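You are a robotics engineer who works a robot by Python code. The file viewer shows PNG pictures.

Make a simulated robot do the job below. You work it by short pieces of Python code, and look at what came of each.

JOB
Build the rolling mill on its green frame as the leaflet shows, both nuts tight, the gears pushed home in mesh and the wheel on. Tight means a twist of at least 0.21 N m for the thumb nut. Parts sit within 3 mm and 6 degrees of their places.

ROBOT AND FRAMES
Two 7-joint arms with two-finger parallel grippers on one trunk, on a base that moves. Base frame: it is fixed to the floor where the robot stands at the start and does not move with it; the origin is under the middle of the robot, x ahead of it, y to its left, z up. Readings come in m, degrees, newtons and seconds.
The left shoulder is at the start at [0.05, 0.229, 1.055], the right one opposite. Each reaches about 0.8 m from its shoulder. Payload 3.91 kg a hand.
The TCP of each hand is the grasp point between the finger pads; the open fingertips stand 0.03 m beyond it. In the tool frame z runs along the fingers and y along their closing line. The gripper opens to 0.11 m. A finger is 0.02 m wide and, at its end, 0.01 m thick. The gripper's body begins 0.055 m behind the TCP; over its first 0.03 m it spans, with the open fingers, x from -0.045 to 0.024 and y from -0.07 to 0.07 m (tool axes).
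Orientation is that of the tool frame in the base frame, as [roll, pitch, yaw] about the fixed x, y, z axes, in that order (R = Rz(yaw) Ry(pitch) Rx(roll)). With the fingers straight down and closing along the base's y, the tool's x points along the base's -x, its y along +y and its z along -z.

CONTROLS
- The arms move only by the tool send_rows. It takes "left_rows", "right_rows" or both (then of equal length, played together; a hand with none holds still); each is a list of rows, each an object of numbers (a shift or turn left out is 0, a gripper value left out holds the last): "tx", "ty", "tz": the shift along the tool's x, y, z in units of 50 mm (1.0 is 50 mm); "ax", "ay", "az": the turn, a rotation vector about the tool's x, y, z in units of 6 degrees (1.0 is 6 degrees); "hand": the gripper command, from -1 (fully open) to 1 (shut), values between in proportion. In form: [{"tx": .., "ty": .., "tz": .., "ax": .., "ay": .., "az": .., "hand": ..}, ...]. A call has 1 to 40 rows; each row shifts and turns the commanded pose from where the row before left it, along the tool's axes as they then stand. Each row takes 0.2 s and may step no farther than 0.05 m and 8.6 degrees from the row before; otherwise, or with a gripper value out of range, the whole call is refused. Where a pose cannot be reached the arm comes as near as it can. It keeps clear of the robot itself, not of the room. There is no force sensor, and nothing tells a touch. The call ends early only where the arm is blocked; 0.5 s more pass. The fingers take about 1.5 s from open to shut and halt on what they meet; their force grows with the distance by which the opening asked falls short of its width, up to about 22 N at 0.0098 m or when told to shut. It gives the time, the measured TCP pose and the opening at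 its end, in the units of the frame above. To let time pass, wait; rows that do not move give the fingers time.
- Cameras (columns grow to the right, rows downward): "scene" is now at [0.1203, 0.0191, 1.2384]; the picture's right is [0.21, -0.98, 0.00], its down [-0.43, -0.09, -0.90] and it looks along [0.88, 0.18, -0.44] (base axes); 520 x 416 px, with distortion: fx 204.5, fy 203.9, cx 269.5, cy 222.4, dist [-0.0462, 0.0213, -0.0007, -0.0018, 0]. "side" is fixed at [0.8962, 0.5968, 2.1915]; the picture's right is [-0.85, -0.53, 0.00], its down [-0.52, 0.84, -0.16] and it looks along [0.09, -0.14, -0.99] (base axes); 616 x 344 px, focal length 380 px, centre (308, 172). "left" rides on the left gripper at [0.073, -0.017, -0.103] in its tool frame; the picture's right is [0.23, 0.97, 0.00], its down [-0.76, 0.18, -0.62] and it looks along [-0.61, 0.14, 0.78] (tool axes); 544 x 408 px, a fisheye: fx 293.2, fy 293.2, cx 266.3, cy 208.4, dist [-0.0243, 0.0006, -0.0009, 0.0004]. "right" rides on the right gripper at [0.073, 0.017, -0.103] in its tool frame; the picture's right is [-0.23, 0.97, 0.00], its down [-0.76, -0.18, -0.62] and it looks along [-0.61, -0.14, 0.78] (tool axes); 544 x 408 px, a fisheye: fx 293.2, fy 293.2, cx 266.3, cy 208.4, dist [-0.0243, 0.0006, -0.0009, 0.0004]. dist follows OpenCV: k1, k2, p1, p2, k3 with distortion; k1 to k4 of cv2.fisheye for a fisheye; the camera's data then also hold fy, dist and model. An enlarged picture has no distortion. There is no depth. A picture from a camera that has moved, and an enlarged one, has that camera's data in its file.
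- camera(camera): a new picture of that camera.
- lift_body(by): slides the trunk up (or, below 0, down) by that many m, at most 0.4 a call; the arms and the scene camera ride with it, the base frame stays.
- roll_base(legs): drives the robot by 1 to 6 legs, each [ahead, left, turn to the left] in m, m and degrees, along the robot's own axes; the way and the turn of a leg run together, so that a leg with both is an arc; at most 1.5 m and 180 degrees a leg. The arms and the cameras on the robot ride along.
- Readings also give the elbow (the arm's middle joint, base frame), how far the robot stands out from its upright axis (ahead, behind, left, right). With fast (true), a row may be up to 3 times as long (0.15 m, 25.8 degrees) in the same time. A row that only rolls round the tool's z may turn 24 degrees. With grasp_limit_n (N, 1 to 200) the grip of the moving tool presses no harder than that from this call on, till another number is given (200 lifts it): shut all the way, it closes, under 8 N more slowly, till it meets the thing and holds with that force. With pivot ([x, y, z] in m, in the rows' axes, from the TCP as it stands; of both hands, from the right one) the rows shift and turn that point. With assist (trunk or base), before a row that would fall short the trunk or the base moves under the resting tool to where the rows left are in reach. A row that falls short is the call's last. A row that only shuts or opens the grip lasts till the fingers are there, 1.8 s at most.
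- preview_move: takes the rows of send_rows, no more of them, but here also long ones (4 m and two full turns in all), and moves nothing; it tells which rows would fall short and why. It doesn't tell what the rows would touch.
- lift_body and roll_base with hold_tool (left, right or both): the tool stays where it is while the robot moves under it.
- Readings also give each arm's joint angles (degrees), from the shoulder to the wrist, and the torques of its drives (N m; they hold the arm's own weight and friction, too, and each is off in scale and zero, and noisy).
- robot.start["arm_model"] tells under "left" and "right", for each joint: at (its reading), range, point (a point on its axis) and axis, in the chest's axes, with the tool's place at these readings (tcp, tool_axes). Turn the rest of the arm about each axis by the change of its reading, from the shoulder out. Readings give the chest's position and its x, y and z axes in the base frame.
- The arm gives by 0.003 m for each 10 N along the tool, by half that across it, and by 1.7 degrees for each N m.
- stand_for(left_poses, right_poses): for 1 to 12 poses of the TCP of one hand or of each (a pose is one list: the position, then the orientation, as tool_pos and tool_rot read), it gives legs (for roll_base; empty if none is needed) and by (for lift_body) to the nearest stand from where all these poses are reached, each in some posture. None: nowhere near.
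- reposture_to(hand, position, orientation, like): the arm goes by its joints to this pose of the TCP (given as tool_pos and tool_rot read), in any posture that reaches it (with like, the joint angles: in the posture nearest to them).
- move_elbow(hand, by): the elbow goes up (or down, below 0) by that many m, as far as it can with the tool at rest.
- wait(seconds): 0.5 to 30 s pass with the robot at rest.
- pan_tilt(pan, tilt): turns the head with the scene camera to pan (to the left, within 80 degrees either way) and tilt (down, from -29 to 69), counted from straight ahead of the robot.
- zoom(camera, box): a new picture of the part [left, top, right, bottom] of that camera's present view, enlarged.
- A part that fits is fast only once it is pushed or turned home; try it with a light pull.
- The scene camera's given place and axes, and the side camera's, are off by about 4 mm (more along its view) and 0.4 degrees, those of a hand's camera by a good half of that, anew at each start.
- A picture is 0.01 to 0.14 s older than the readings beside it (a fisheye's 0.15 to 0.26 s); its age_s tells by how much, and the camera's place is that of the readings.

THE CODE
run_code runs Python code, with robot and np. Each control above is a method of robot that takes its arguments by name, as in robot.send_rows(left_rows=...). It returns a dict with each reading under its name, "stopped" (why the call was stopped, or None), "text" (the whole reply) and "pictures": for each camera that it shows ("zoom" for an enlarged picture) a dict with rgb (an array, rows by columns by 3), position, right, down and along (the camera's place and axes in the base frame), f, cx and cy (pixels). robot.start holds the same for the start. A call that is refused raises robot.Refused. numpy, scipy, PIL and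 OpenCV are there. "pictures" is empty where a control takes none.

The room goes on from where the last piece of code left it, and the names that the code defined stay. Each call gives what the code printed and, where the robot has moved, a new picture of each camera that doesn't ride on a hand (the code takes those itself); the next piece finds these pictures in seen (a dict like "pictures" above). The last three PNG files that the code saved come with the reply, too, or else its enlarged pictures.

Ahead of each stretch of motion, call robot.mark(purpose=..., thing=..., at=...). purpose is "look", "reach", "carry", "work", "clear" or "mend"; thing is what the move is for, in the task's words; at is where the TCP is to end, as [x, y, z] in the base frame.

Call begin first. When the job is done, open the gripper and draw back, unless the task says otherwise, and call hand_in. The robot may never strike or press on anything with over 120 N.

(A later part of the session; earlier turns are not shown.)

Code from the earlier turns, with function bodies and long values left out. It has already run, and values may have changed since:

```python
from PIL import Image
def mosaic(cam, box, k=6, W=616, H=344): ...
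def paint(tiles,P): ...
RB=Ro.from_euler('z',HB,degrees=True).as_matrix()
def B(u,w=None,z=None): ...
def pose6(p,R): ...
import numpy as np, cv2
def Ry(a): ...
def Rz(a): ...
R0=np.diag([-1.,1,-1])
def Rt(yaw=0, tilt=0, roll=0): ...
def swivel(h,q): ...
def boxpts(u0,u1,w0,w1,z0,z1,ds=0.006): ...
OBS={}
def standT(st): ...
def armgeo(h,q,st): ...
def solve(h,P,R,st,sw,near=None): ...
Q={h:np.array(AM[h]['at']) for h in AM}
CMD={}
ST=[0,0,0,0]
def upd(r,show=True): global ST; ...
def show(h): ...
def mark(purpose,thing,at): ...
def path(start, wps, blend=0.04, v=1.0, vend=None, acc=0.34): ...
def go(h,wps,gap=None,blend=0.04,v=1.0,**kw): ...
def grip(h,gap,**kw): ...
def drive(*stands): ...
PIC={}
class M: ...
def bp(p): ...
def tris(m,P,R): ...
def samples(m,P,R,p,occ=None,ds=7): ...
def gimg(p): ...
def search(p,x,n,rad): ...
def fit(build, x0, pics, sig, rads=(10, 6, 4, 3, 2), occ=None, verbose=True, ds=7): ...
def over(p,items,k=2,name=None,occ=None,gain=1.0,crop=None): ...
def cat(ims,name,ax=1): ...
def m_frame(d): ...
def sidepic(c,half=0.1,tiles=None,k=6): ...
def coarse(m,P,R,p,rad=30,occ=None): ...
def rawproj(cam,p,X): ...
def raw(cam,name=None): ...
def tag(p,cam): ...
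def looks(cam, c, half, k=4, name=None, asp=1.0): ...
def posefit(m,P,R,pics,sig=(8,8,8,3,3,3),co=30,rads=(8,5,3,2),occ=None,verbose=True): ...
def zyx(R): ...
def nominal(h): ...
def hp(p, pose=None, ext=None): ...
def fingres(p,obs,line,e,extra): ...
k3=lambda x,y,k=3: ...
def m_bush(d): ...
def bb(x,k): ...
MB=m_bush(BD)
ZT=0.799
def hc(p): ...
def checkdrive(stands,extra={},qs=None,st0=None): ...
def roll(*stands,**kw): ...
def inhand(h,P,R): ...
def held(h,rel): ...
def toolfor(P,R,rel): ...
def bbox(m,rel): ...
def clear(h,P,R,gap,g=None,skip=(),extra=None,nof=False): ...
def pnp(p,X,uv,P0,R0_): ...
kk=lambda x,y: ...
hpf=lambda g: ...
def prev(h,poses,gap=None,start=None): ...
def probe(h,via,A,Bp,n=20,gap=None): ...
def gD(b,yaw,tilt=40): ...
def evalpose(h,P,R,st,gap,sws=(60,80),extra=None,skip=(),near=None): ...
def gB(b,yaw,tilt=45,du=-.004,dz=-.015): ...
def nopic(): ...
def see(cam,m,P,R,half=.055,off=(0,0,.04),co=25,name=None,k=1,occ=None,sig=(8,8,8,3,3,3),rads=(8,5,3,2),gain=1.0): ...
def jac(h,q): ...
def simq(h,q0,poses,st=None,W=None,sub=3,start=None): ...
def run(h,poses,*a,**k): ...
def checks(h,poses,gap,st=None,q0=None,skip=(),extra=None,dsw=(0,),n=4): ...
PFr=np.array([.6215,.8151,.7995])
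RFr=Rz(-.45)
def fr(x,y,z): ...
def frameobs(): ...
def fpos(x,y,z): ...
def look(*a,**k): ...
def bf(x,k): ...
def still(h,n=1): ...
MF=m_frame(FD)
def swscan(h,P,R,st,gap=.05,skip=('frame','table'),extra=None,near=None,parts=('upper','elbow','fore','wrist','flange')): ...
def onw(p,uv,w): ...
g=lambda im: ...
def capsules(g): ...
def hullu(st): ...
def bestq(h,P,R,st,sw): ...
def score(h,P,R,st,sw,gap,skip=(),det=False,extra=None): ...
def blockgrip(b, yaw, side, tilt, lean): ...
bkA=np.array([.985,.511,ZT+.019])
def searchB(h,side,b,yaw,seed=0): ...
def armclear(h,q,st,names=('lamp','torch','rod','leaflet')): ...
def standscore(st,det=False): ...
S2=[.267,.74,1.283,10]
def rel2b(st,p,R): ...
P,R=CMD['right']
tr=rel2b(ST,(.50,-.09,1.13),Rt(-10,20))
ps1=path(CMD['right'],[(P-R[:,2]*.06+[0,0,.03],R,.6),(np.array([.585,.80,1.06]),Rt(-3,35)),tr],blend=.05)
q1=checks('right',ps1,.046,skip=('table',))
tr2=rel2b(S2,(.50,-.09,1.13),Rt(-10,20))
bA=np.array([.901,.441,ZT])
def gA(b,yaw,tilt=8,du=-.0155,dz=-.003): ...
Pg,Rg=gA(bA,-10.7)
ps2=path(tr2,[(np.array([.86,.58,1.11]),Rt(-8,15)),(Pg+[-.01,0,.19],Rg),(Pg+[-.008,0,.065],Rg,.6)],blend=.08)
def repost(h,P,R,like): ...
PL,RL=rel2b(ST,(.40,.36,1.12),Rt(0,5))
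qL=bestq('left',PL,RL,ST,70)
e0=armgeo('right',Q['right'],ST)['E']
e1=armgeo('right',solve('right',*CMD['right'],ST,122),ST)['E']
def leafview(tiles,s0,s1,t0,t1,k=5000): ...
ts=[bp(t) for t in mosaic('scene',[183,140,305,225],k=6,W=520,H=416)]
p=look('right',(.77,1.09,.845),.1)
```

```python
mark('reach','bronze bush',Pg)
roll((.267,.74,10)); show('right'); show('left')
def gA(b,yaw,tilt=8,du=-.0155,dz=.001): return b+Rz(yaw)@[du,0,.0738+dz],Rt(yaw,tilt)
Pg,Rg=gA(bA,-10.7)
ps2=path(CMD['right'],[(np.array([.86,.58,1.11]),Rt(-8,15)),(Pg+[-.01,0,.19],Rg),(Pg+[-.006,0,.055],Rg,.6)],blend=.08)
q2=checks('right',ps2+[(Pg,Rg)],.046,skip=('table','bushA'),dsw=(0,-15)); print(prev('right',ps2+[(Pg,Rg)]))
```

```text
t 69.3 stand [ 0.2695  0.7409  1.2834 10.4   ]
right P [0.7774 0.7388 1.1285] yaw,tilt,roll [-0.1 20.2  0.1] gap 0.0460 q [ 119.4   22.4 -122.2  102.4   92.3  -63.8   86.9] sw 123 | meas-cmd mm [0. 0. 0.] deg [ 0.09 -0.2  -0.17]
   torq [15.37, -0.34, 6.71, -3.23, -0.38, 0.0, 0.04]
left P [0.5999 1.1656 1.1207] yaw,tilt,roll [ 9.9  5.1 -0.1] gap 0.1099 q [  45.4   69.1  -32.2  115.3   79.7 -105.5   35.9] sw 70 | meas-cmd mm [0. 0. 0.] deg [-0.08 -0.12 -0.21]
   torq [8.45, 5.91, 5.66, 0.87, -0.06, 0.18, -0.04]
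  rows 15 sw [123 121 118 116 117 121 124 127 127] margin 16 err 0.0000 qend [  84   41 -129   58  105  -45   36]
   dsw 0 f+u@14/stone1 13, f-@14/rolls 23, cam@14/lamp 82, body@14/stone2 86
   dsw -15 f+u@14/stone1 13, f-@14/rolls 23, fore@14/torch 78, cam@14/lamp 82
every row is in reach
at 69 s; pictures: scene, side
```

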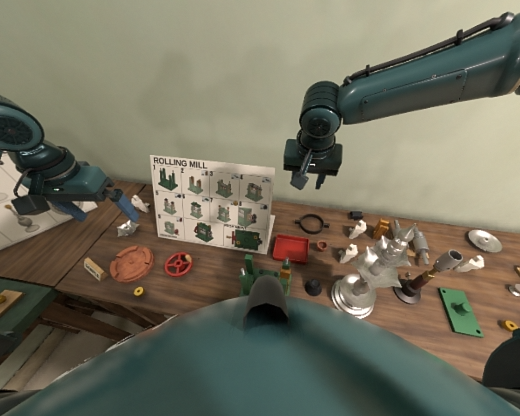

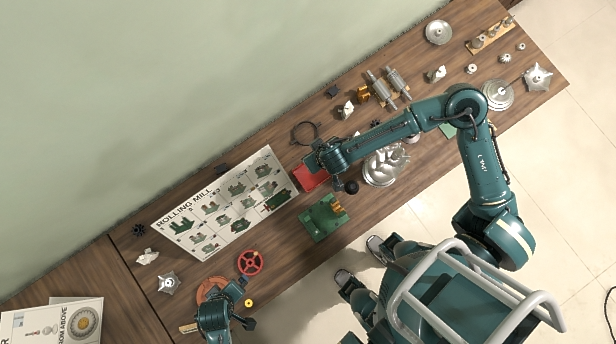

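```python
def st2(ps,n=2): return ps+[ps[-1]]*n
def see(cam,m,P,R,half=.055,off=(0,0,.04),co=25,name=None,k=1,occ=None,sig=(8,8,8,3,3,3),rads=(8,5,3,2),gain=1.0):
    p=look(cam,P+R@np.array(off),half); PIC['last']=p; q=hc(p) if cam in CMD else p
    P2,R2=posefit(m,P,R,q,sig=sig,co=co,occ=occ,rads=rads); print('  pose',P2,zyx(R2))
    if name: over(q,[(m,P2,R2)],k,name,occ=occ,gain=gain)
    else: nopic()
    return P2,R2
run('right',st2(ps2))
Pb,Rb=see('right',MB,bA,Rz(-10.7),co=40,name='a.png')
PIC['rolls1']=look('right',(.875,.33,.83),.11,'b.png'); PIC['blkA1']=look('right',bkA,.045,'c.png'); PIC['gearA1']=look('right',(.785,.455,.81),.04)
```

```text
t 72.5 stand [ 0.2702  0.7415  1.2808 10.4   ]
right P [0.8814 0.4452 0.9292] yaw,tilt,roll [-10.9   8.2   0.1] gap 0.0460 q [  89.1   48.3 -122.5   68.6   96.5  -52.8   41.7] sw 118 | meas-cmd mm [1.6 1.4 0.4] deg [ 0.06 -0.22 -0.19]
   torq [16.23, 0.01, 6.14, -1.64, -0.09, 0.12, 0.03]
fit [ 2.2  -1.05 -5.63 -0.04  0.17 -1.43] 
 sd [0.16 0.07 0.27 0.07 0.1  0.09] ['n342 med0.32']
  pose [0.9052 0.4318 0.7985] [-12.13   0.15  -0.07]
at 73 s; pictures: scene, side, a.png, b.png, c.png
```

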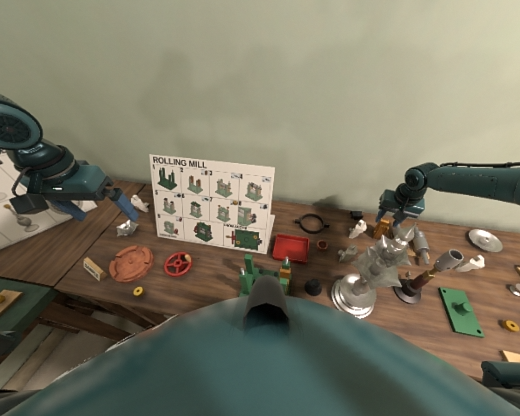

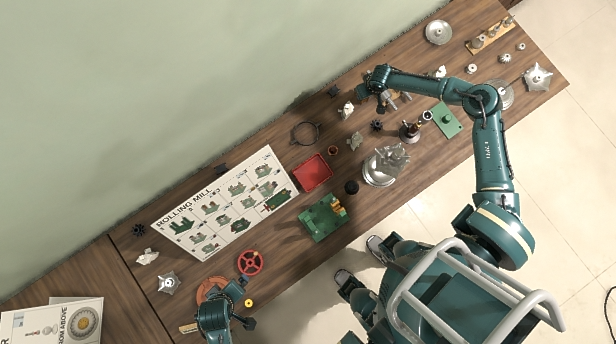

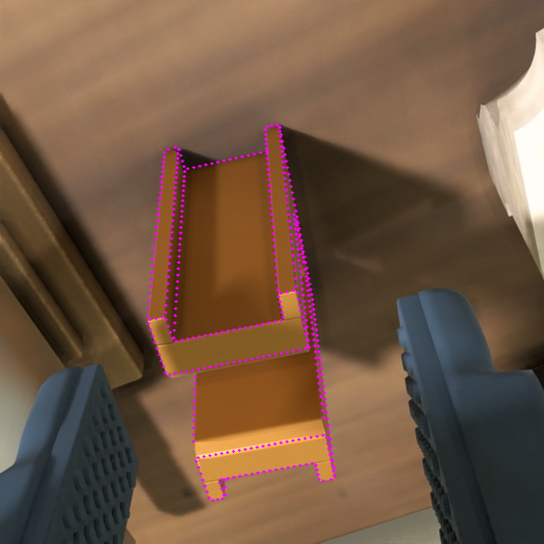

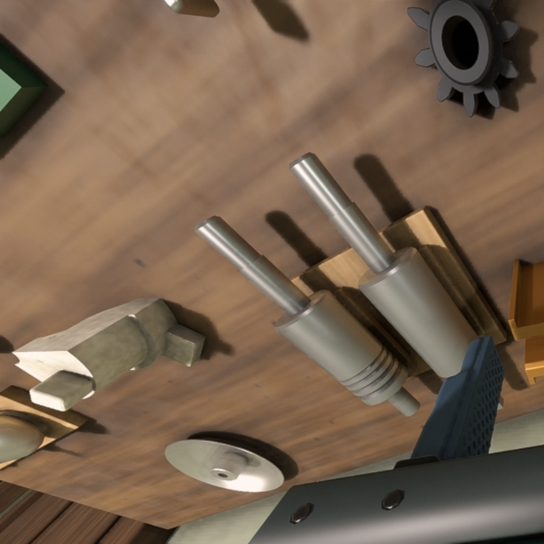

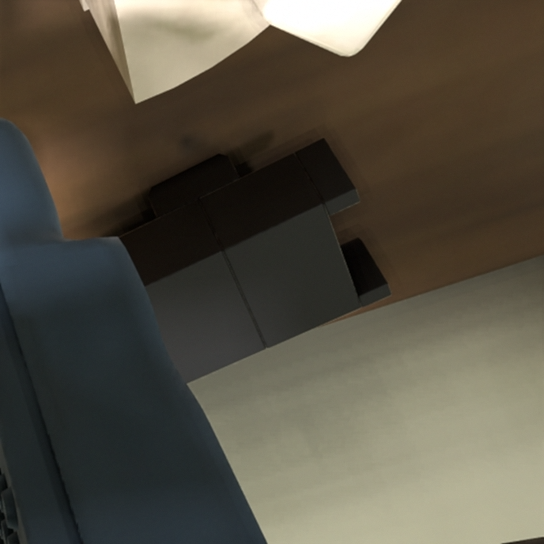

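```python
Pg,Rg=gA(Pb,zyx(Rb)[0]); mark('reach','bronze bush',Pg)
run('right',st2(path(CMD['right'],[(Pg+[-.002,0,.033],Rg),(Pg,Rg)],blend=.015,v=.4)))
P2,R2=see('right',MB,Pb,Rb,name='a.png'); REL=inhand('right',P2,R2); print(REL)
Pa,Ra=toolfor(fr(0,53,135+7),RFr,REL); P,R=CMD['right']
ps=path(CMD['right'],[(P+[-.003,0,.17],R),(np.array([.85,.56,1.09]),Rt(-8,8)),(np.array([.72,.78,1.09]),Rt(-3,8)),(Pa+[0,0,.05],Ra,.6),(Pa,Ra,.3)],blend=[.08,.08,.08,.03,0],v=.75)
checks('right',ps,.028,extra=bbox(MB,REL),dsw=(0,-10),skip=('table','bushA','part/frame','part/rolls'))
checks('right',ps+[(Pa-[0,0,.1],Ra)],.028,dsw=(0,-10),skip=('table','bushA'))
```

```text
t 74.1 stand [ 0.2688  0.7406  1.2842 10.4   ]
right P [0.8908 0.4335 0.8733] yaw,tilt,roll [-12.2   8.3   0.1] gap 0.0460 q [  79.1   42.7 -120.1   55.6  100.3  -47.9   36.1] sw 121 | meas-cmd mm [ 0.8 -1.6 -0. ] deg [ 0.03 -0.31 -0.06]
   torq [15.48, 0.77, 5.14, -2.6, -0.06, 0.2, 0.04]
fit [ 0.02 -0.1   0.22 -0.05 -0.11 -0.21] 
 sd [0.15 0.07 0.2  0.07 0.12 0.11] ['n344 med0.40']
  pose [0.9051 0.4315 0.7988] [-12.34   0.04  -0.1 ]
(array([-0.005 , -0.0003,  0.076 ]), array([[-0.9902, -0.0034, -0.1399],
       [-0.0037,  1.    ,  0.0018],
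       [ 0.1399,  0.0023, -0.9902]]))
  rows 26 sw [121 113 110 112 114 115 116 116] margin 21 err 0.0000 qend [ 102   -2 -115  102   89  -66  114]
   dsw 0 f-@0/rolls 23, f-@25/frame 24, f+u@0/stone1 31, fore@0/torch 90
   dsw -10 f-@0/rolls 23, f-@25/frame 24, f+u@0/stone1 31, fore@0/torch 80
  rows 27 sw [121 113 110 112 114 115 116 116] margin 16 err 0.0000 qend [  90   -7 -125   94   79  -59  116]
   dsw 0 f-@26/frame 4, f-@0/rolls 23, f+u@0/stone1 31, elbow@26/lamp 74
   dsw -10 f-@26/frame 4, f-@0/rolls 23, f+u@0/stone1 31, elbow@26/lamp 39
at 74 s; pictures: scene, side, a.png
```

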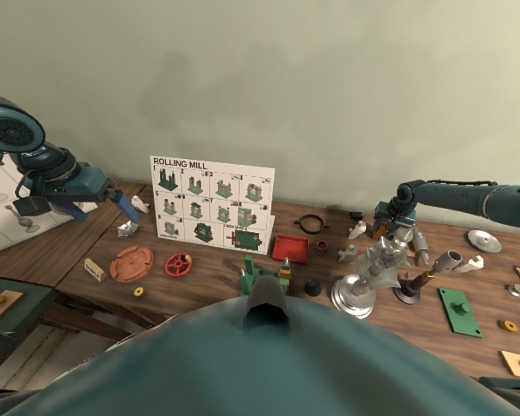

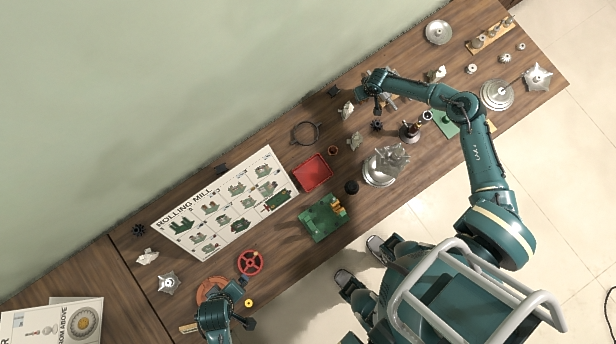

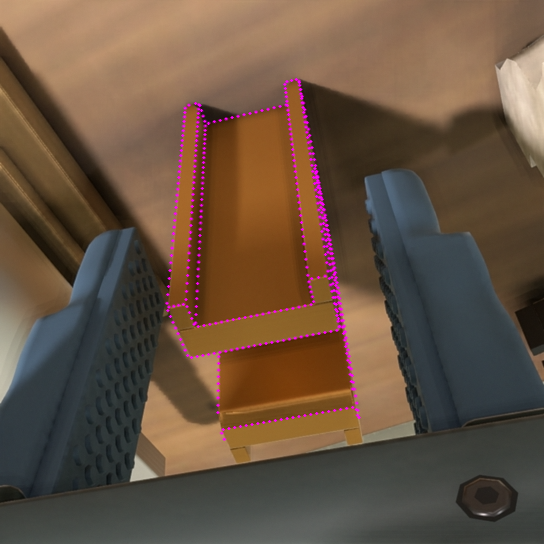

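```python
grip('right',0); del OBS['bushA']
Pa,Ra=toolfor(fr(0,53,169),RFr,REL); P,R=CMD['right']
ps=path(CMD['right'],[(P+[-.003,0,.17],R),(np.array([.85,.56,1.09]),Rt(-8,8)),(np.array([.72,.78,1.09]),Rt(-3,8)),(Pa+[0,0,.03],Ra,.6),(Pa,Ra,.3)],blend=[.08,.08,.08,.03,0],v=.7)
mark('carry','bronze bush',toolfor(fr(0,53,42.2),RFr,REL)[0])
run('right',st2(ps))
P3,R3=see('right',MB,*held('right',REL),name='a.png'); REL2=inhand('right',P3,R3); print(REL2[0],REL[0],zyx(REL[1].T@REL2[1])); REL=REL2
bushR=lambda Pf,Rf:tris(MB,Pf+Rf@[0,-.053,.0422],Rf)
Pf,Rf=see('right',MF,PFr,RFr,half=.08,off=(0,.02,.115),occ=np.concatenate([tris(MB,P3,R3),bushR(PFr,RFr)]),name='b.png',k=2)
print('bush in frame mm',(P3-Pf)@Rf*1e3,zyx(Rf.T@R3))
```

```text
right P [0.8909 0.4336 0.873 ] yaw,tilt,roll [-12.2   8.3   0.1] gap 0.0280 q [  79.    42.7 -120.1   55.5  100.2  -47.9   36.2] sw 121 | meas-cmd mm [ 0.9 -1.4 -0.3] deg [ 0.03 -0.31 -0.06]
   torq [16.42, 1.12, 5.1, -1.97, 0.08, 0.11, -0.03]
t 80.6 stand [ 0.2701  0.7398  1.2827 10.4   ]
right P [0.6085 0.8684 1.0442] yaw,tilt,roll [-0.7  8.4  0.2] gap 0.0280 q [ 105.5   -1.6 -113.   102.8   92.6  -67.2  113.2] sw 117 | meas-cmd mm [2.1 0.1 1.1] deg [ 0.09 -0.36 -0.43]
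   torq [15.65, 2.46, 8.42, -2.07, -0.21, -0.11, -0.04]
fit [-0.3   0.16 -0.24  0.12  0.35  0.25] 
 sd [0.17 0.11 0.3  0.09 0.16 0.21] ['n231 med0.28']
  pose [0.6216 0.8683 0.9683] [-0.2   0.35  0.11]
[-0.0046 -0.0002  0.0762] [-0.005  -0.0003  0.076 ] [0.25 0.35 0.11]
fit [-1.39  0.69  1.43  0.07  0.64  0.55] 
 sd [0.08 0.1  0.22 0.06 0.05 0.06] ['n475 med0.51']
  pose [0.6189 0.8142 0.8   ] [0.1  0.64 0.07]
bush in frame mm [  0.9181  54.2986 168.1795] [-0.3  -0.28  0.05]
at 81 s; pictures: scene, side, a.png, b.png
```

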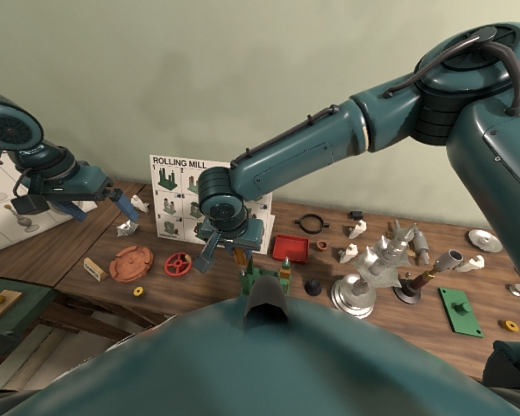

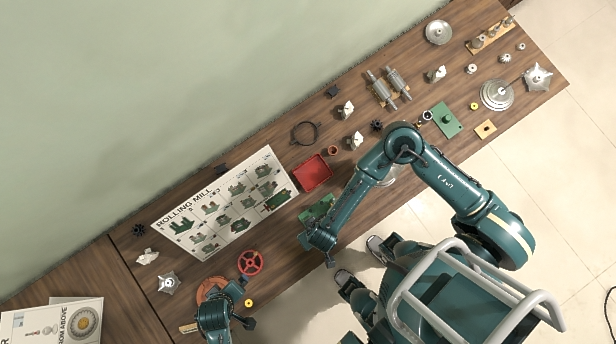

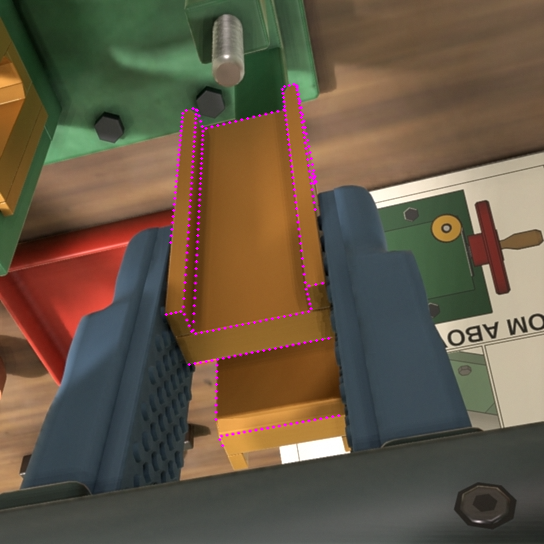

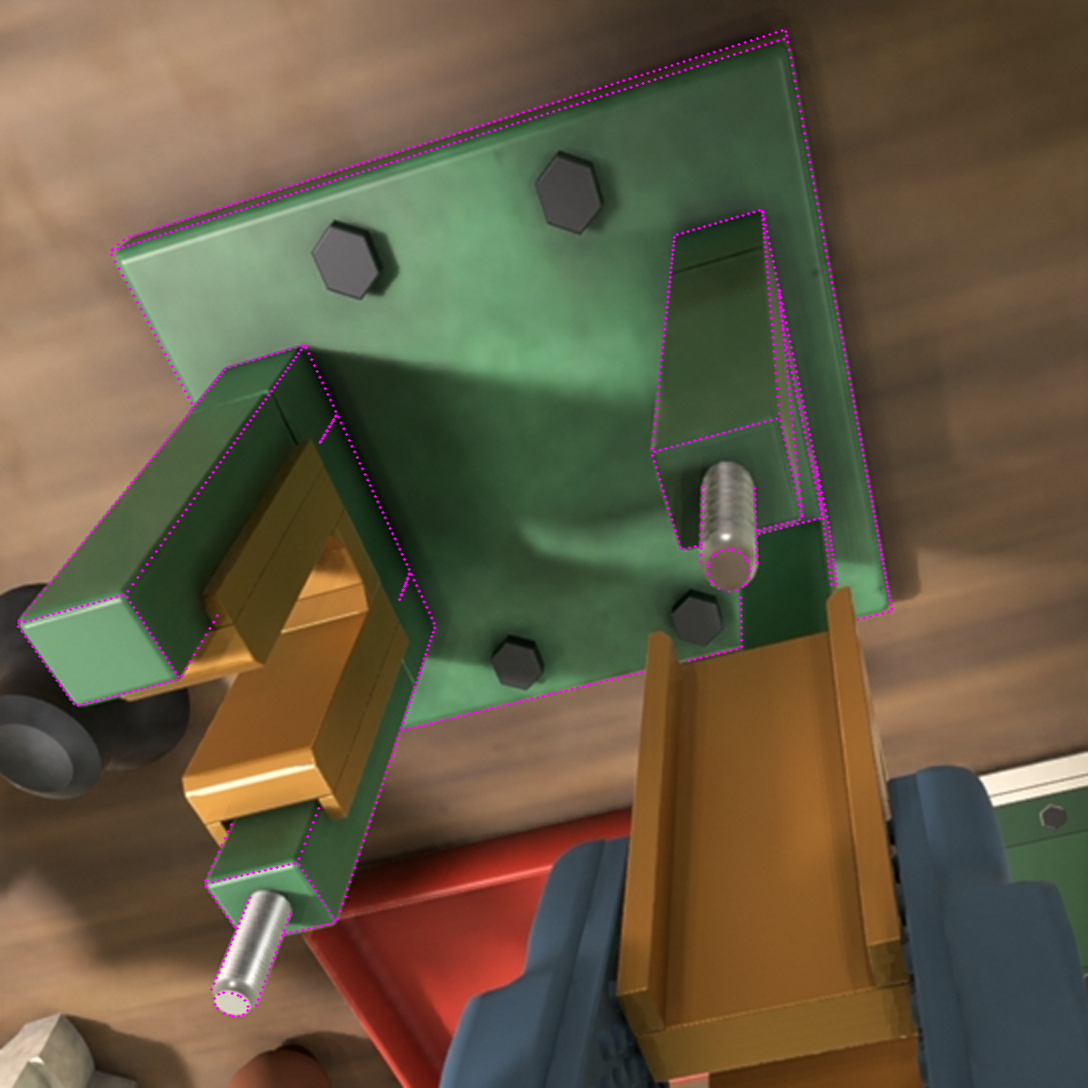

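```python
top=fpos(0,52.9,138)
A=toolfor(top,Rf,REL); Bq=toolfor(top-[0,0,.018],Rf,REL)
run('right',st2(path(CMD['right'],[(A[0]+[0,0,.008],A[1],.35),(*A,.15),(*Bq,.12)],blend=0.003)))
Pf,Rf=see('right',MF,Pf,Rf,half=.075,off=(0,.02,.10),occ=np.concatenate([tris(MB,*held('right',REL)),bushR(Pf,Rf)]),name='b.png',co=10)
P3,R3=see('right',MB,*held('right',REL),name='a.png',occ=tris(MF,Pf,Rf),co=0); print(inhand('right',P3,R3)[0],REL[0])
print('bush in frame mm',(P3-Pf)@Rf*1e3,zyx(Rf.T@R3))
```

```text
t 82.5 stand [ 0.2704  0.74    1.2825 10.4   ]
right P [0.6078 0.8679 0.9965] yaw,tilt,roll [-0.2  8.4  0.2] gap 0.0280 q [ 100.6   -3.5 -117.9  101.    87.3  -63.4  114.9] sw 117 | meas-cmd mm [2.3 0.9 1.5] deg [ 0.14 -0.64 -0.24]
   torq [14.27, 0.82, 8.66, -0.57, 0.34, 0.07, -0.02]
fit [-0.08 -0.21  0.61 -0.02  0.23 -0.04] 
 sd [0.07 0.09 0.19 0.04 0.05 0.05] ['n455 med0.47']
  pose [0.6187 0.8143 0.8004] [0.07 0.86 0.06]
fit [ 0.13  0.01 -0.02  0.01 -0.09 -0.  ] 
 sd [0.25 0.12 0.24 0.09 0.19 0.2 ] ['n204 med0.31']
  pose [0.6205 0.8669 0.9201] [0.1  0.55 0.08]
[-0.0047 -0.0001  0.0762] [-0.0046 -0.0002  0.0762]
bush in frame mm [  0.0505  52.6842 119.6253] [ 0.04 -0.31  0.02]
at 83 s; pictures: scene, side, b.png, a.png
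```

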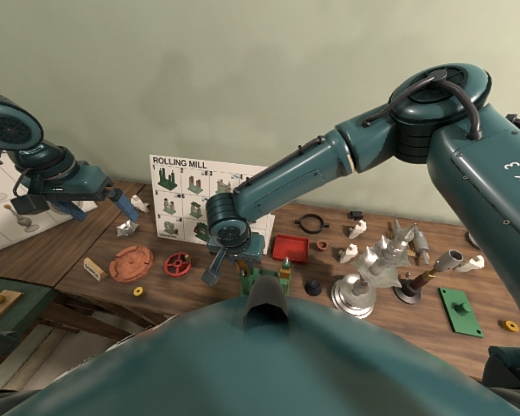

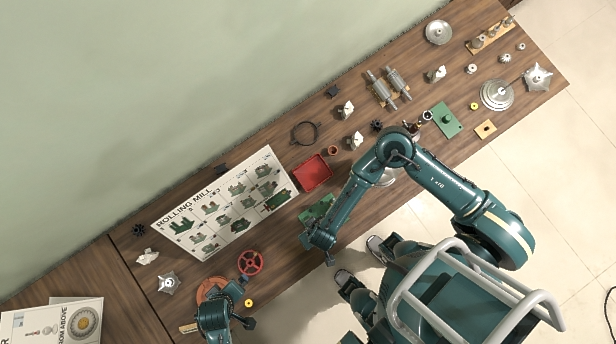

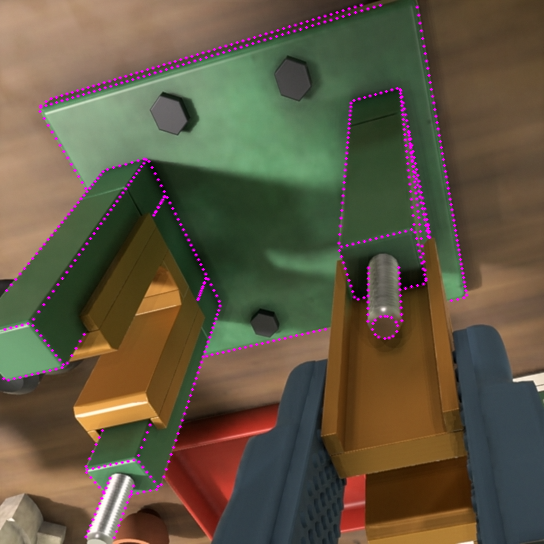

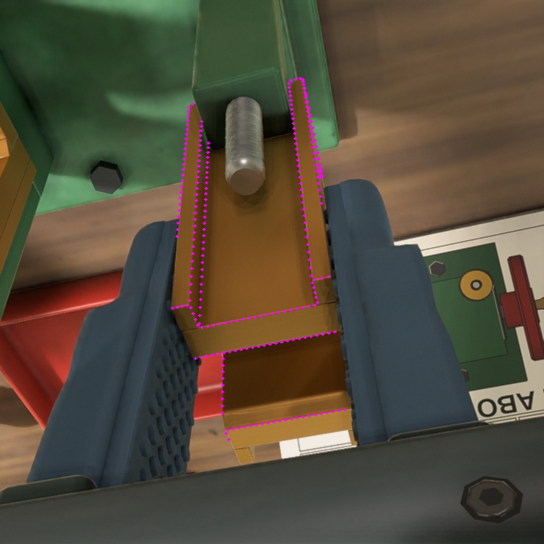

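```python
P,R=CMD['right']; run('right',st2(path(CMD['right'],[(P+[0,.0002,-.066],R,.35),(P+[0,.0002,-.078],R,.12)],blend=0.003)))
Pf,Rf=see('right',MF,Pf,Rf,half=.07,off=(0,0.0,.07),occ=np.concatenate([tris(MB,*held('right',REL)),bushR(Pf,Rf)]),co=6)
P3,R3=held('right',REL); zb=((P3-Pf)@Rf*1e3); print('bush in frame mm',zb)
if zb[2]<44:
    mark('clear','bronze bush',CMD['right'][0]+[0,0,.08]); grip('right',.05)
def m_roll(d,plain=True):
    rb,hb,rn,yg,rg,ye,ys,ysq,sq=d; m=M(); ch=1.0
    m.cyl((0,0),rb,-hb+ch,hb-ch,ax=1); m.cyl((0,0),rn,-yg,-hb,ax=1,ends=(0,1)); m.cyl((0,0),rg,-ye+ch,-yg,ax=1,ends=(0,0)); m.ring((0,0),rg-ch,-ye,1)
    m.cyl((0,0),rn,hb,ys,ax=1,ends=(1,1))
    if plain: m.box(-sq,sq,ys,ysq,-sq,sq)
    return m
RD=[20.4,38.5,8.1,70,7.2,94.5,68.5,94.5,6.3]
r1=np.array([.8745,.3585,.835]); r2=np.array([.872,.292,.835]); RR=Rz(-91.3)
pp=[sidepic((.875,.33,.83),.125),bp(PIC['s2_bushA']),hc(PIC['rolls1'])]
offs=[coarse(m_roll(RD),r1,RR,p,30) for p in pp]; print(offs)
def br(x,k):
    m=m_roll(x[:9]); m2=m_roll(x[:9],False); o=np.array([x[9],x[10],x[11]])
    m.T+=[tuple(v+o for v in t) for t in m2.T]; m.E+=[(a+o,b+o) for a,b in m2.E]; m.C+=[(a+o,b+o,r) for a,b,r in m2.C]
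    return m,r1+offs[k]+x[12+4*k:15+4*k]*1e-3,Rz(x[15+4*k])@RR
x=fit(br,RD+[66.5,-1,0]+[0]*12,pp,[1,2,.6,2,.6,2,2,2,.6,3,3,.3]+[4,4,4,1]*3,rads=(8,5,3,2))
over(pp[2],[br(x,2)],2,'a.png'); cat([over(pp[0],[br(x,0)],2),over(pp[1],[br(x,1)],3,crop=(280,100,520,400))],'b.png'); print(br(x,2)[1:],br(x,0)[1])
```

```text
t 84.4 stand [ 0.2704  0.74    1.2827 10.4   ]
right P [0.6078 0.8678 0.9181] yaw,tilt,roll [-0.2  8.2  0.2] gap 0.0280 q [  92.    -7.3 -125.4   94.2   80.2  -57.5  116.8] sw 118 | meas-cmd mm [2.3 0.7 1.1] deg [ 0.14 -0.44 -0.24]
   torq [13.61, -1.09, 8.33, -0.13, 0.37, 0.14, -0.08]
fit [ 0.71 -0.18 -0.47 -0.07 -0.22 -0.04] 
 sd [0.08 0.1  0.13 0.04 0.06 0.06] ['n447 med0.50']
  pose [0.62   0.814  0.8005] [ 0.03  0.64 -0.01]
bush in frame mm [-0.0486 53.0786 41.5581]
right P [0.6065 0.8686 0.9182] yaw,tilt,roll [-0.1  7.9  0.1] gap 0.0502 q [  91.8   -7.2 -125.3   94.1   80.5  -57.5  116.3] sw 118 | meas-cmd mm [1.  1.4 1.2] deg [ 0.04 -0.14 -0.15]
   torq [14.07, -0.24, 6.5, -0.82, -0.08, -0.03, 0.01]
[array([-0.0021, -0.0008, -0.0002]), array([-0.0011,  0.0057, -0.0008]), array([0.004 , 0.0079, 0.0008])]
fit [19.78 38.31  7.96 70.    6.94 91.69 67.56 93.71  5.4  67.75 -0.42  0.01 -0.55  0.76  1.59 -0.05  3.25  0.31 -1.89 -0.03 -0.08 -5.88 -6.97  0.41] 
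 sd [0.1  0.18 0.1  2.   0.15 0.34 0.4  0.55 0.19 0.24 0.25 0.26 0.68 1.3  3.27 0.1  1.72 0.25 1.97 0.14 0.32 0.53 0.81 0.16] ['n240 med0.30', 'n162 med0.31', 'n189 med0.31']
(array([0.8784, 0.3606, 0.8288]), array([[-0.0155,  0.9999,  0.    ],
       [-0.9999, -0.0155,  0.    ],
       [ 0.    ,  0.    ,  1.    ]])) [0.8719 0.3585 0.8364]
at 85 s; pictures: scene, side, z.png, a.png, b.png
```

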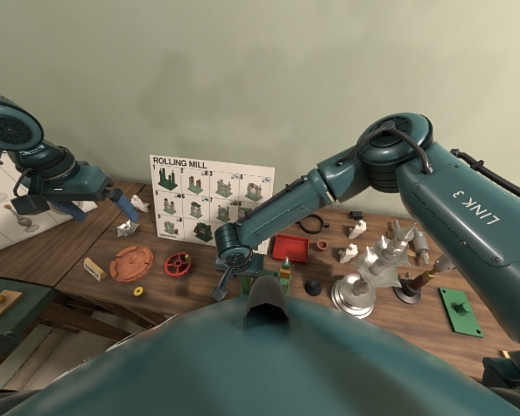

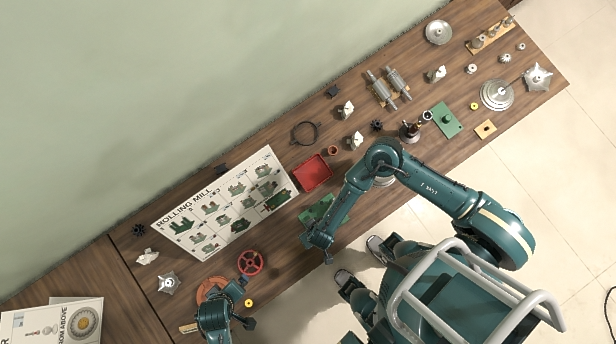

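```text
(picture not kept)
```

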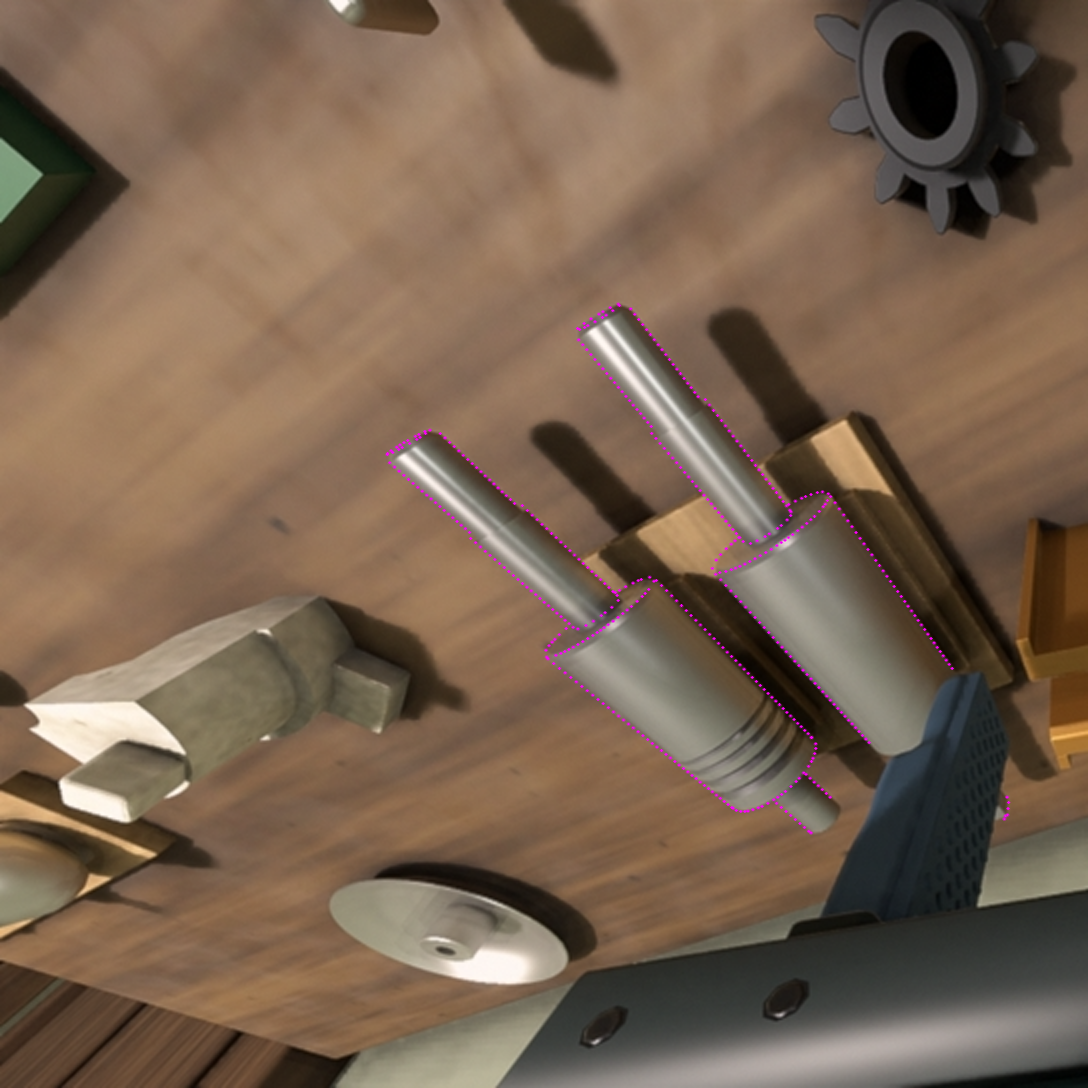

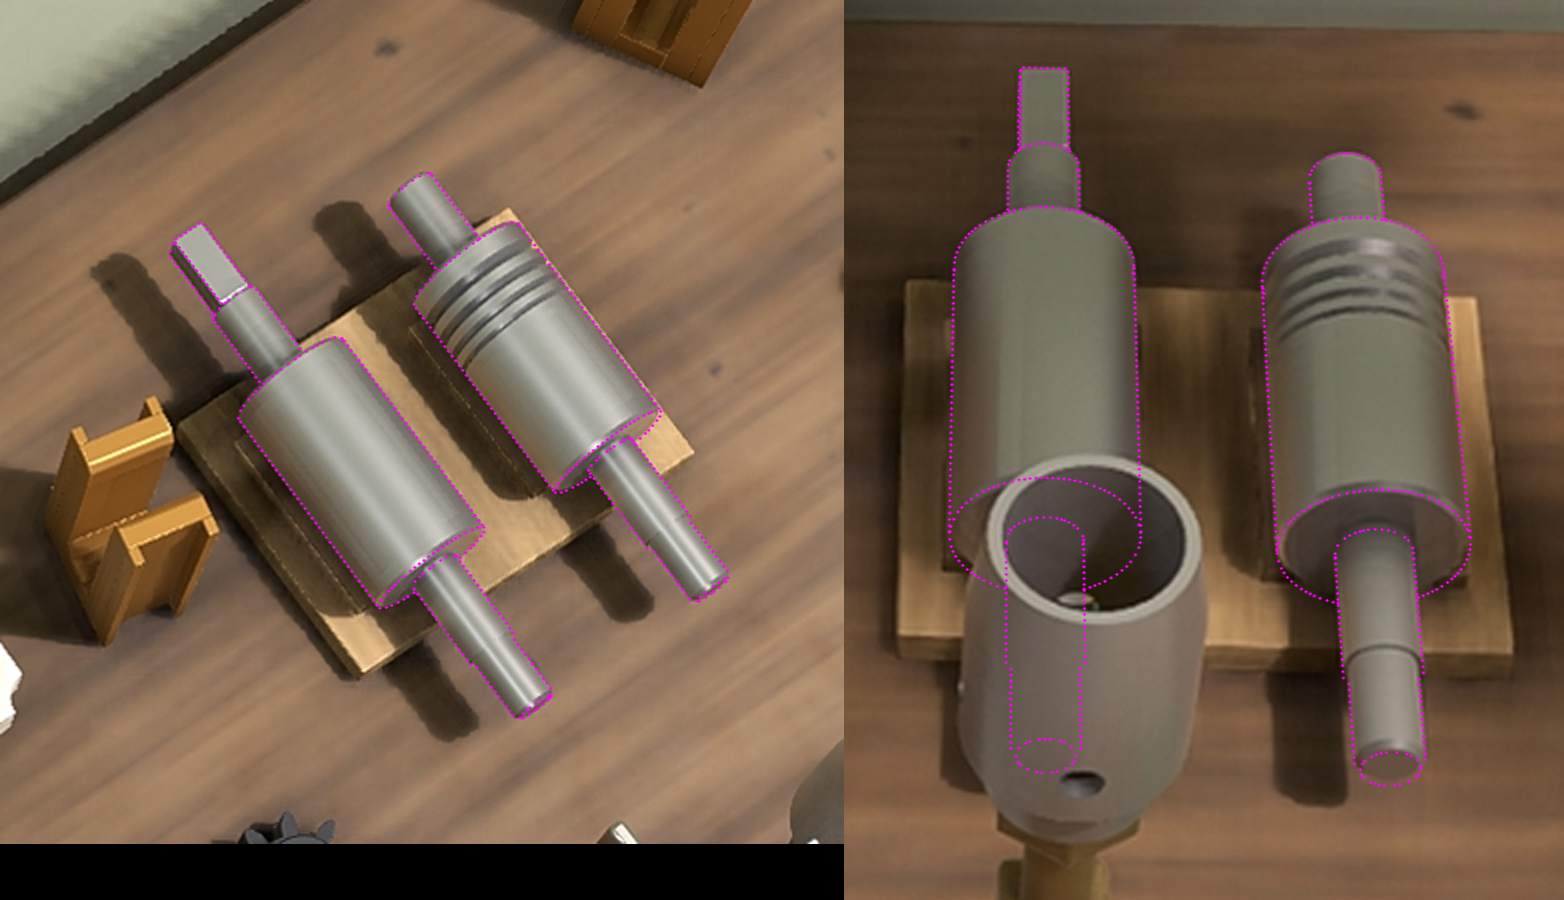

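```python
PFr=np.array([.6205,.814,.8003]); RFr=Rz(-.1); 
def bushobs(): return np.vstack([boxpts(a*.0088,a*.0234,b*.039,b*.067,.042,.116,.004) for a in(1,-1) for b in(1,-1)])@RFr.T+PFr
OBS['frame']=frameobs(); OBS['bushes']=bushobs()
RD=[19.9,38.6,8.0,69.5,7.0,92.5,67.8,93.8,5.45]; MR1=m_roll(RD); MR2=m_roll(RD,False)
r1=np.array([.8784,.3606,.829]); RR1=Rz(-90.9); r2=r1+RR1@[.0677,-.0004,0]
def gR(c,Rr,tilt,yc=0,deep=.012):
    R=Rr@Rz(90)@Ry(-tilt)@R0; return c+Rr@[0,yc,0]-R[:,2]*(.03-deep),R
Pg,Rg=gR(r1,RR1,7,-.001); P,R=CMD['right']
ps=path(CMD['right'],[(P+[-.004,0,.09],R,.7),(np.array([.72,.78,1.08]),Rt(-3,8)),(np.array([.85,.56,1.09]),Rt(-3,8)),(Pg+[-.01,.02,.2],Rg),(Pg+[-.005,0,.062],Rg,.6)],blend=[.05,.08,.08,.08,0])
q1=checks('right',ps+[(Pg,Rg)],.054,dsw=(0,-10),skip=('table','rolls'))
rel=(Rg.T@(r1-Pg),Rg.T@RR1); Pa,Ra=toolfor(fr(0,0,58.6),RFr,rel)
psc=path((Pg,Rg),[(Pg+[-.003,0,.15],Rg),(np.array([.85,.54,1.08]),Rt(15,7)),(np.array([.76,.74,1.08]),Rt(60,7)),(Pa+[0,0,.17],Ra,.6),(Pa,Ra,.3)],blend=[.08,.08,.08,.04,0],v=.7)
q2=checks('right',psc,.04,q0=q1,dsw=(0,-10,10),skip=('table','rolls','part/frame','part/bushes'),extra=bbox(MR1,rel))
```

```text
rows 23 sw [118 118 117 114 111 111 117 122 126] margin 16 err 0.0000 qend [  74   47 -121   48  112  -45    8]
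   dsw 0 f-@0/bushes 13, body@0/frame 14, cam@21/torch 51, cam@22/torchknob 76
   dsw -10 f-@0/bushes 13, body@0/frame 14, elbow@0/lamp 47, fore@22/torch 47
  rows 38 sw [126 113 111 111 112 112 112 112] margin 21 err 0.0000 qend [  84    9 -126   98   75  -48   17]
   dsw 0 mot@37/frame 9, body@37/bushes 13, elbow@37/lamp 18, part@37/bell 40
   dsw -10 elbow@37/lamp -5, mot@37/frame 9, body@37/bushes 13, part@37/bell 40
   dsw 10 mot@37/frame 9, body@37/bushes 13, part@37/bell 40, elbow@37/lamp 49
at 85 s; pictures: none, as the robot has not moved
```

```python
P,R=CMD['right']; up=(P+[-.004,0,.09],R)
qa=simq('right',Q['right'],path(CMD['right'],[up]))[-1]
psb=path(up,[(np.array([.72,.78,1.08]),Rt(-3,8)),(np.array([.85,.56,1.09]),Rt(-3,8)),(Pg+[-.01,.02,.2],Rg),(Pg+[-.005,0,.062],Rg,.6)],blend=[.08,.08,.08,0])
for sw in (128,134):
    q=solve('right',*up,ST,sw,qa); print(sw,np.round(q),armgeo('right',q,ST)['E']-armgeo('right',qa,ST)['E'])
    q1=checks('right',psb+[(Pg,Rg)],.054,q0=q,skip=('table','rolls'))
    q2=checks('right',psc,.04,q0=q1,skip=('table','rolls','frame','bushes'),extra=bbox(MR1,rel))
```

```text
128 [ 109.   -7. -123.  102.   96.  -56.  114.] [-0.015   0.0181  0.034 ]
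  rows 21 sw [128 127 124 120 117 121 127 132] margin 13 err 0.0000 qend [  77   46 -128   48  117  -43    7]
   dsw 0 f+@0/frame 25, cam@19/torch 51, f+@0/bushes 64, cam@20/torchknob 76
  rows 38 sw [131 119 117 118 118 119 119 119] margin 13 err 0.0000 qend [  89    5 -131   98   78  -43   19]
   dsw 0 part@37/bell 40, elbow@37/lamp 40, part@1/torchknob 52, cam@2/torch 55
134 [ 113.  -10. -126.  102.  100.  -51.  114.] [-0.0261  0.0295  0.0513]
  rows 21 sw [134 132 128 124 120 124 130 134] margin 8 err 0.0000 qend [  78   45 -131   48  121  -42    6]
   dsw 0 f+@0/frame 25, cam@19/torch 51, f+@0/bushes 64, cam@20/torchknob 76
  rows 38 sw [134 123 121 121 122 123 123 123] margin 9 err 0.0000 qend [  91    3 -134   98   80  -40   20]
   dsw 0 part@37/bell 40, part@1/torchknob 52, elbow@37/lamp 53, cam@2/torch 55
at 85 s; pictures: none, as the robot has not moved
```

```python
mark('clear','bronze bush',up[0]); go('right',[up],v=.7,quiet=True)
mark('reach','plain roll',Pg); upd(robot.move_elbow(hand='right',by=0.05)); show('right')
q1=checks('right',psb+[(Pg,Rg)],.054,skip=('table','rolls'))
run('right',st2(psb),gap=.054)
Pr,Rr=see('right',MR1,r1,RR1,half=.10,off=(0,0,0),co=30,name='a.png',k=2,sig=(8,8,8,1,0,2))
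PIC['roll1a']=PIC['last']; PIC['blkA2']=look('right',bkA,.045)
```

```text
t 87.7 stand [ 0.2709  0.7401  1.2812 10.4   ]
right P [0.6038 0.8683 1.0084] yaw,tilt,roll [-0.1  7.9  0.1] gap 0.0502 q [ 112.2   -9.1 -125.1  102.    99.   -52.4  113.7] sw 132 | meas-cmd mm [2.3 1.2 1.4] deg [ 0.04 -0.14 -0.15]
   torq [12.47, 3.06, 6.03, -2.69, -0.14, -0.1, -0.04]
  rows 21 sw [132 131 127 123 119 123 129 134] margin 9 err 0.0000 qend [  78   45 -130   49  119  -42    7]
   dsw 0 f+@0/frame 25, cam@19/torch 51, f+@0/bushes 64, cam@20/torchknob 76
t 92.2 stand [ 0.2692  0.7402  1.2822 10.4   ]
right P [0.8696 0.3596 0.9081] yaw,tilt,roll [-1.3  7.2  0.4] gap 0.0542 q [  83.4   55.  -119.2   61.1  102.9  -51.1   15.6] sw 119 | meas-cmd mm [-0.6 -1.1 -0.8] deg [ 0.39 -0.21 -0.35]
   torq [14.2, 0.3, 5.62, -2.43, 0.03, 0.14, 0.05]
fit [ 1.75 -0.62 -1.57 -0.11  0.   -0.1 ] 
 sd [0.15 0.11 0.43 0.97 0.   0.1 ] ['n136 med0.28']
  pose [0.8796 0.3606 0.8267] [-91.    -0.11   0.  ]
at 92 s; pictures: scene, side, a.png
```

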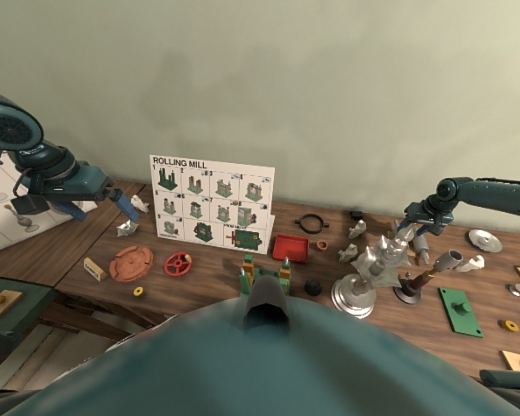

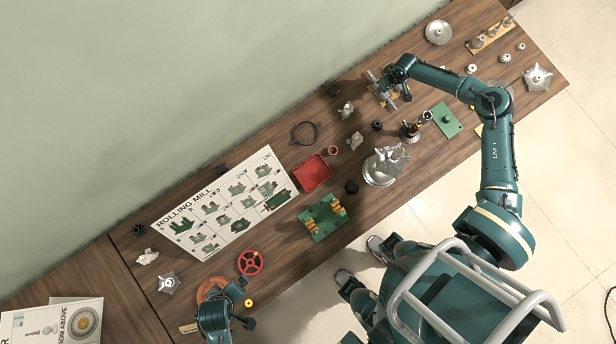

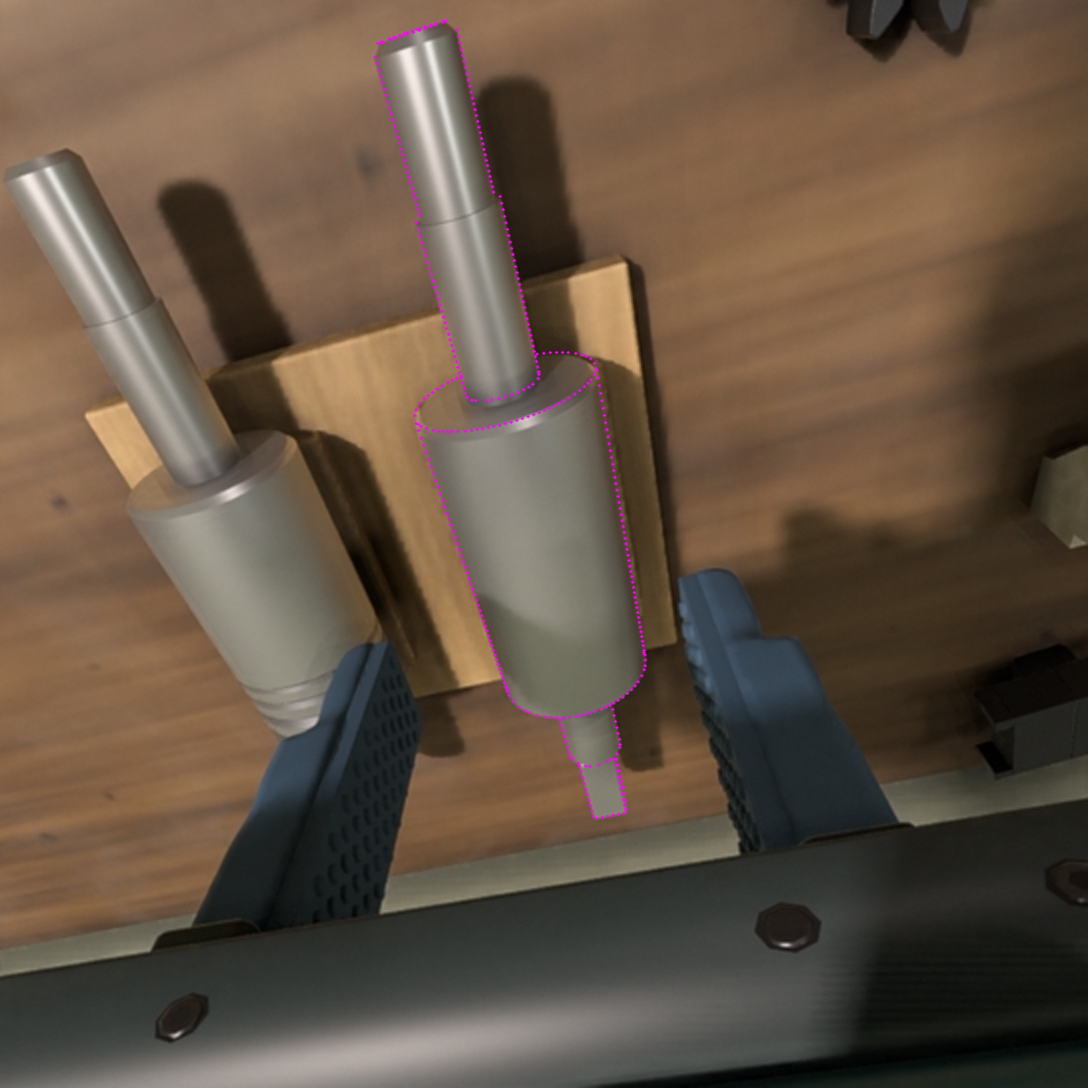

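```python
Pg,Rg=gR(Pr+[0,0,.0008],Rz(zyx(Rr)[0]),7,-.001); mark('reach','plain roll',Pg)
run('right',st2(path(CMD['right'],[(Pg+[0,0,.04],Rg),(Pg,Rg)],blend=.015,v=.4)))
p2=look('right',Pr+[-.025,0,0],.075)
def m_roll(d,plain=True):
    rb,hb,rn,yg,rg,ye,ys,ysq,sq,ch=d; m=M()
    m.cyl((0,0),rb,-hb+ch,hb-ch,ax=1); m.ring((0,0),rb-ch,-hb,1); m.ring((0,0),rb-ch,hb,1)
    m.cyl((0,0),rn,-yg,-hb,ax=1,ends=(1,1)); m.cyl((0,0),rg,-ye+ch,-yg,ax=1,ends=(1,0)); m.ring((0,0),rg-ch,-ye,1)
    m.cyl((0,0),rn,hb,ys,ax=1,ends=(1,1))
    if plain: m.box(-sq,sq,ys,ysq,-sq,sq)
    return m
pp=[hc(p2),hc(PIC['roll1a']),sidepic((.875,.36,.83),.11)]
def br(x,k):
    if k==2: return m_roll(x[:10]),np.array([.8719,.3585,.833])+x[18:21]*1e-3,Rz(x[21])@RR1
    return m_roll(x[:10]),Pr+(x[10:13]+(x[15:18] if k==1 else 0))*1e-3,Rz(x[13])@Ry(x[14])@Rr
x=fit(br,[19.9,37.8,8.0,69.5,7.0,93,67.8,93.8,5.45,1.3]+[0]*12,pp,[.3,1,.3,1,.3,1,1,1,.3,.4]+[3,3,3,1,.5]+[.6]*3+[3,3,2,1],rads=(8,5,3,2))
over(pp[0],[br(x,0)],2,'a.png'); RD=list(x[:10]); MR1=m_roll(RD); MR2=m_roll(RD,False); _,P2,R2=br(x,0); REL=inhand('right',P2,R2); print(P2,zyx(R2),REL)
```

```text
t 93.7 stand [ 0.2693  0.7402  1.2822 10.4   ]
right P [0.8774 0.3613 0.8448] yaw,tilt,roll [-1.3  7.2  0.4] gap 0.0542 q [  71.6   47.1 -114.5   46.6  107.7  -46.9    8.5] sw 122 | meas-cmd mm [ 1.   0.6 -0.6] deg [ 0.39 -0.21 -0.25]
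   torq [14.75, 2.66, 4.68, -2.44, 0.1, 0.08, 0.01]
fit [20.05 38.1   8.03 69.02  6.94 92.67 67.5  93.68  5.32  1.48  0.47 -1.44  0.91  0.01  0.44 -0.21  1.54 -0.08  0.96 -1.28  0.18 -0.49] 
 sd [0.1  0.16 0.09 0.25 0.09 0.28 0.5  0.47 0.16 0.08 0.26 0.12 0.46 0.08 0.24 0.1  0.12 0.37 0.41 0.74 1.86 0.12] ['n164 med0.18', 'n176 med0.18', 'n170 med0.17']
[0.8801 0.3592 0.8277] [-90.99  -0.12  -0.44] (array([-0.0015, -0.0014,  0.0181]), array([[-0.0004, -0.9916, -0.1295],
       [-1.    ,  0.0001,  0.0021],
       [-0.002 ,  0.1295, -0.9916]]))
at 94 s; pictures: scene, side, a.png
```

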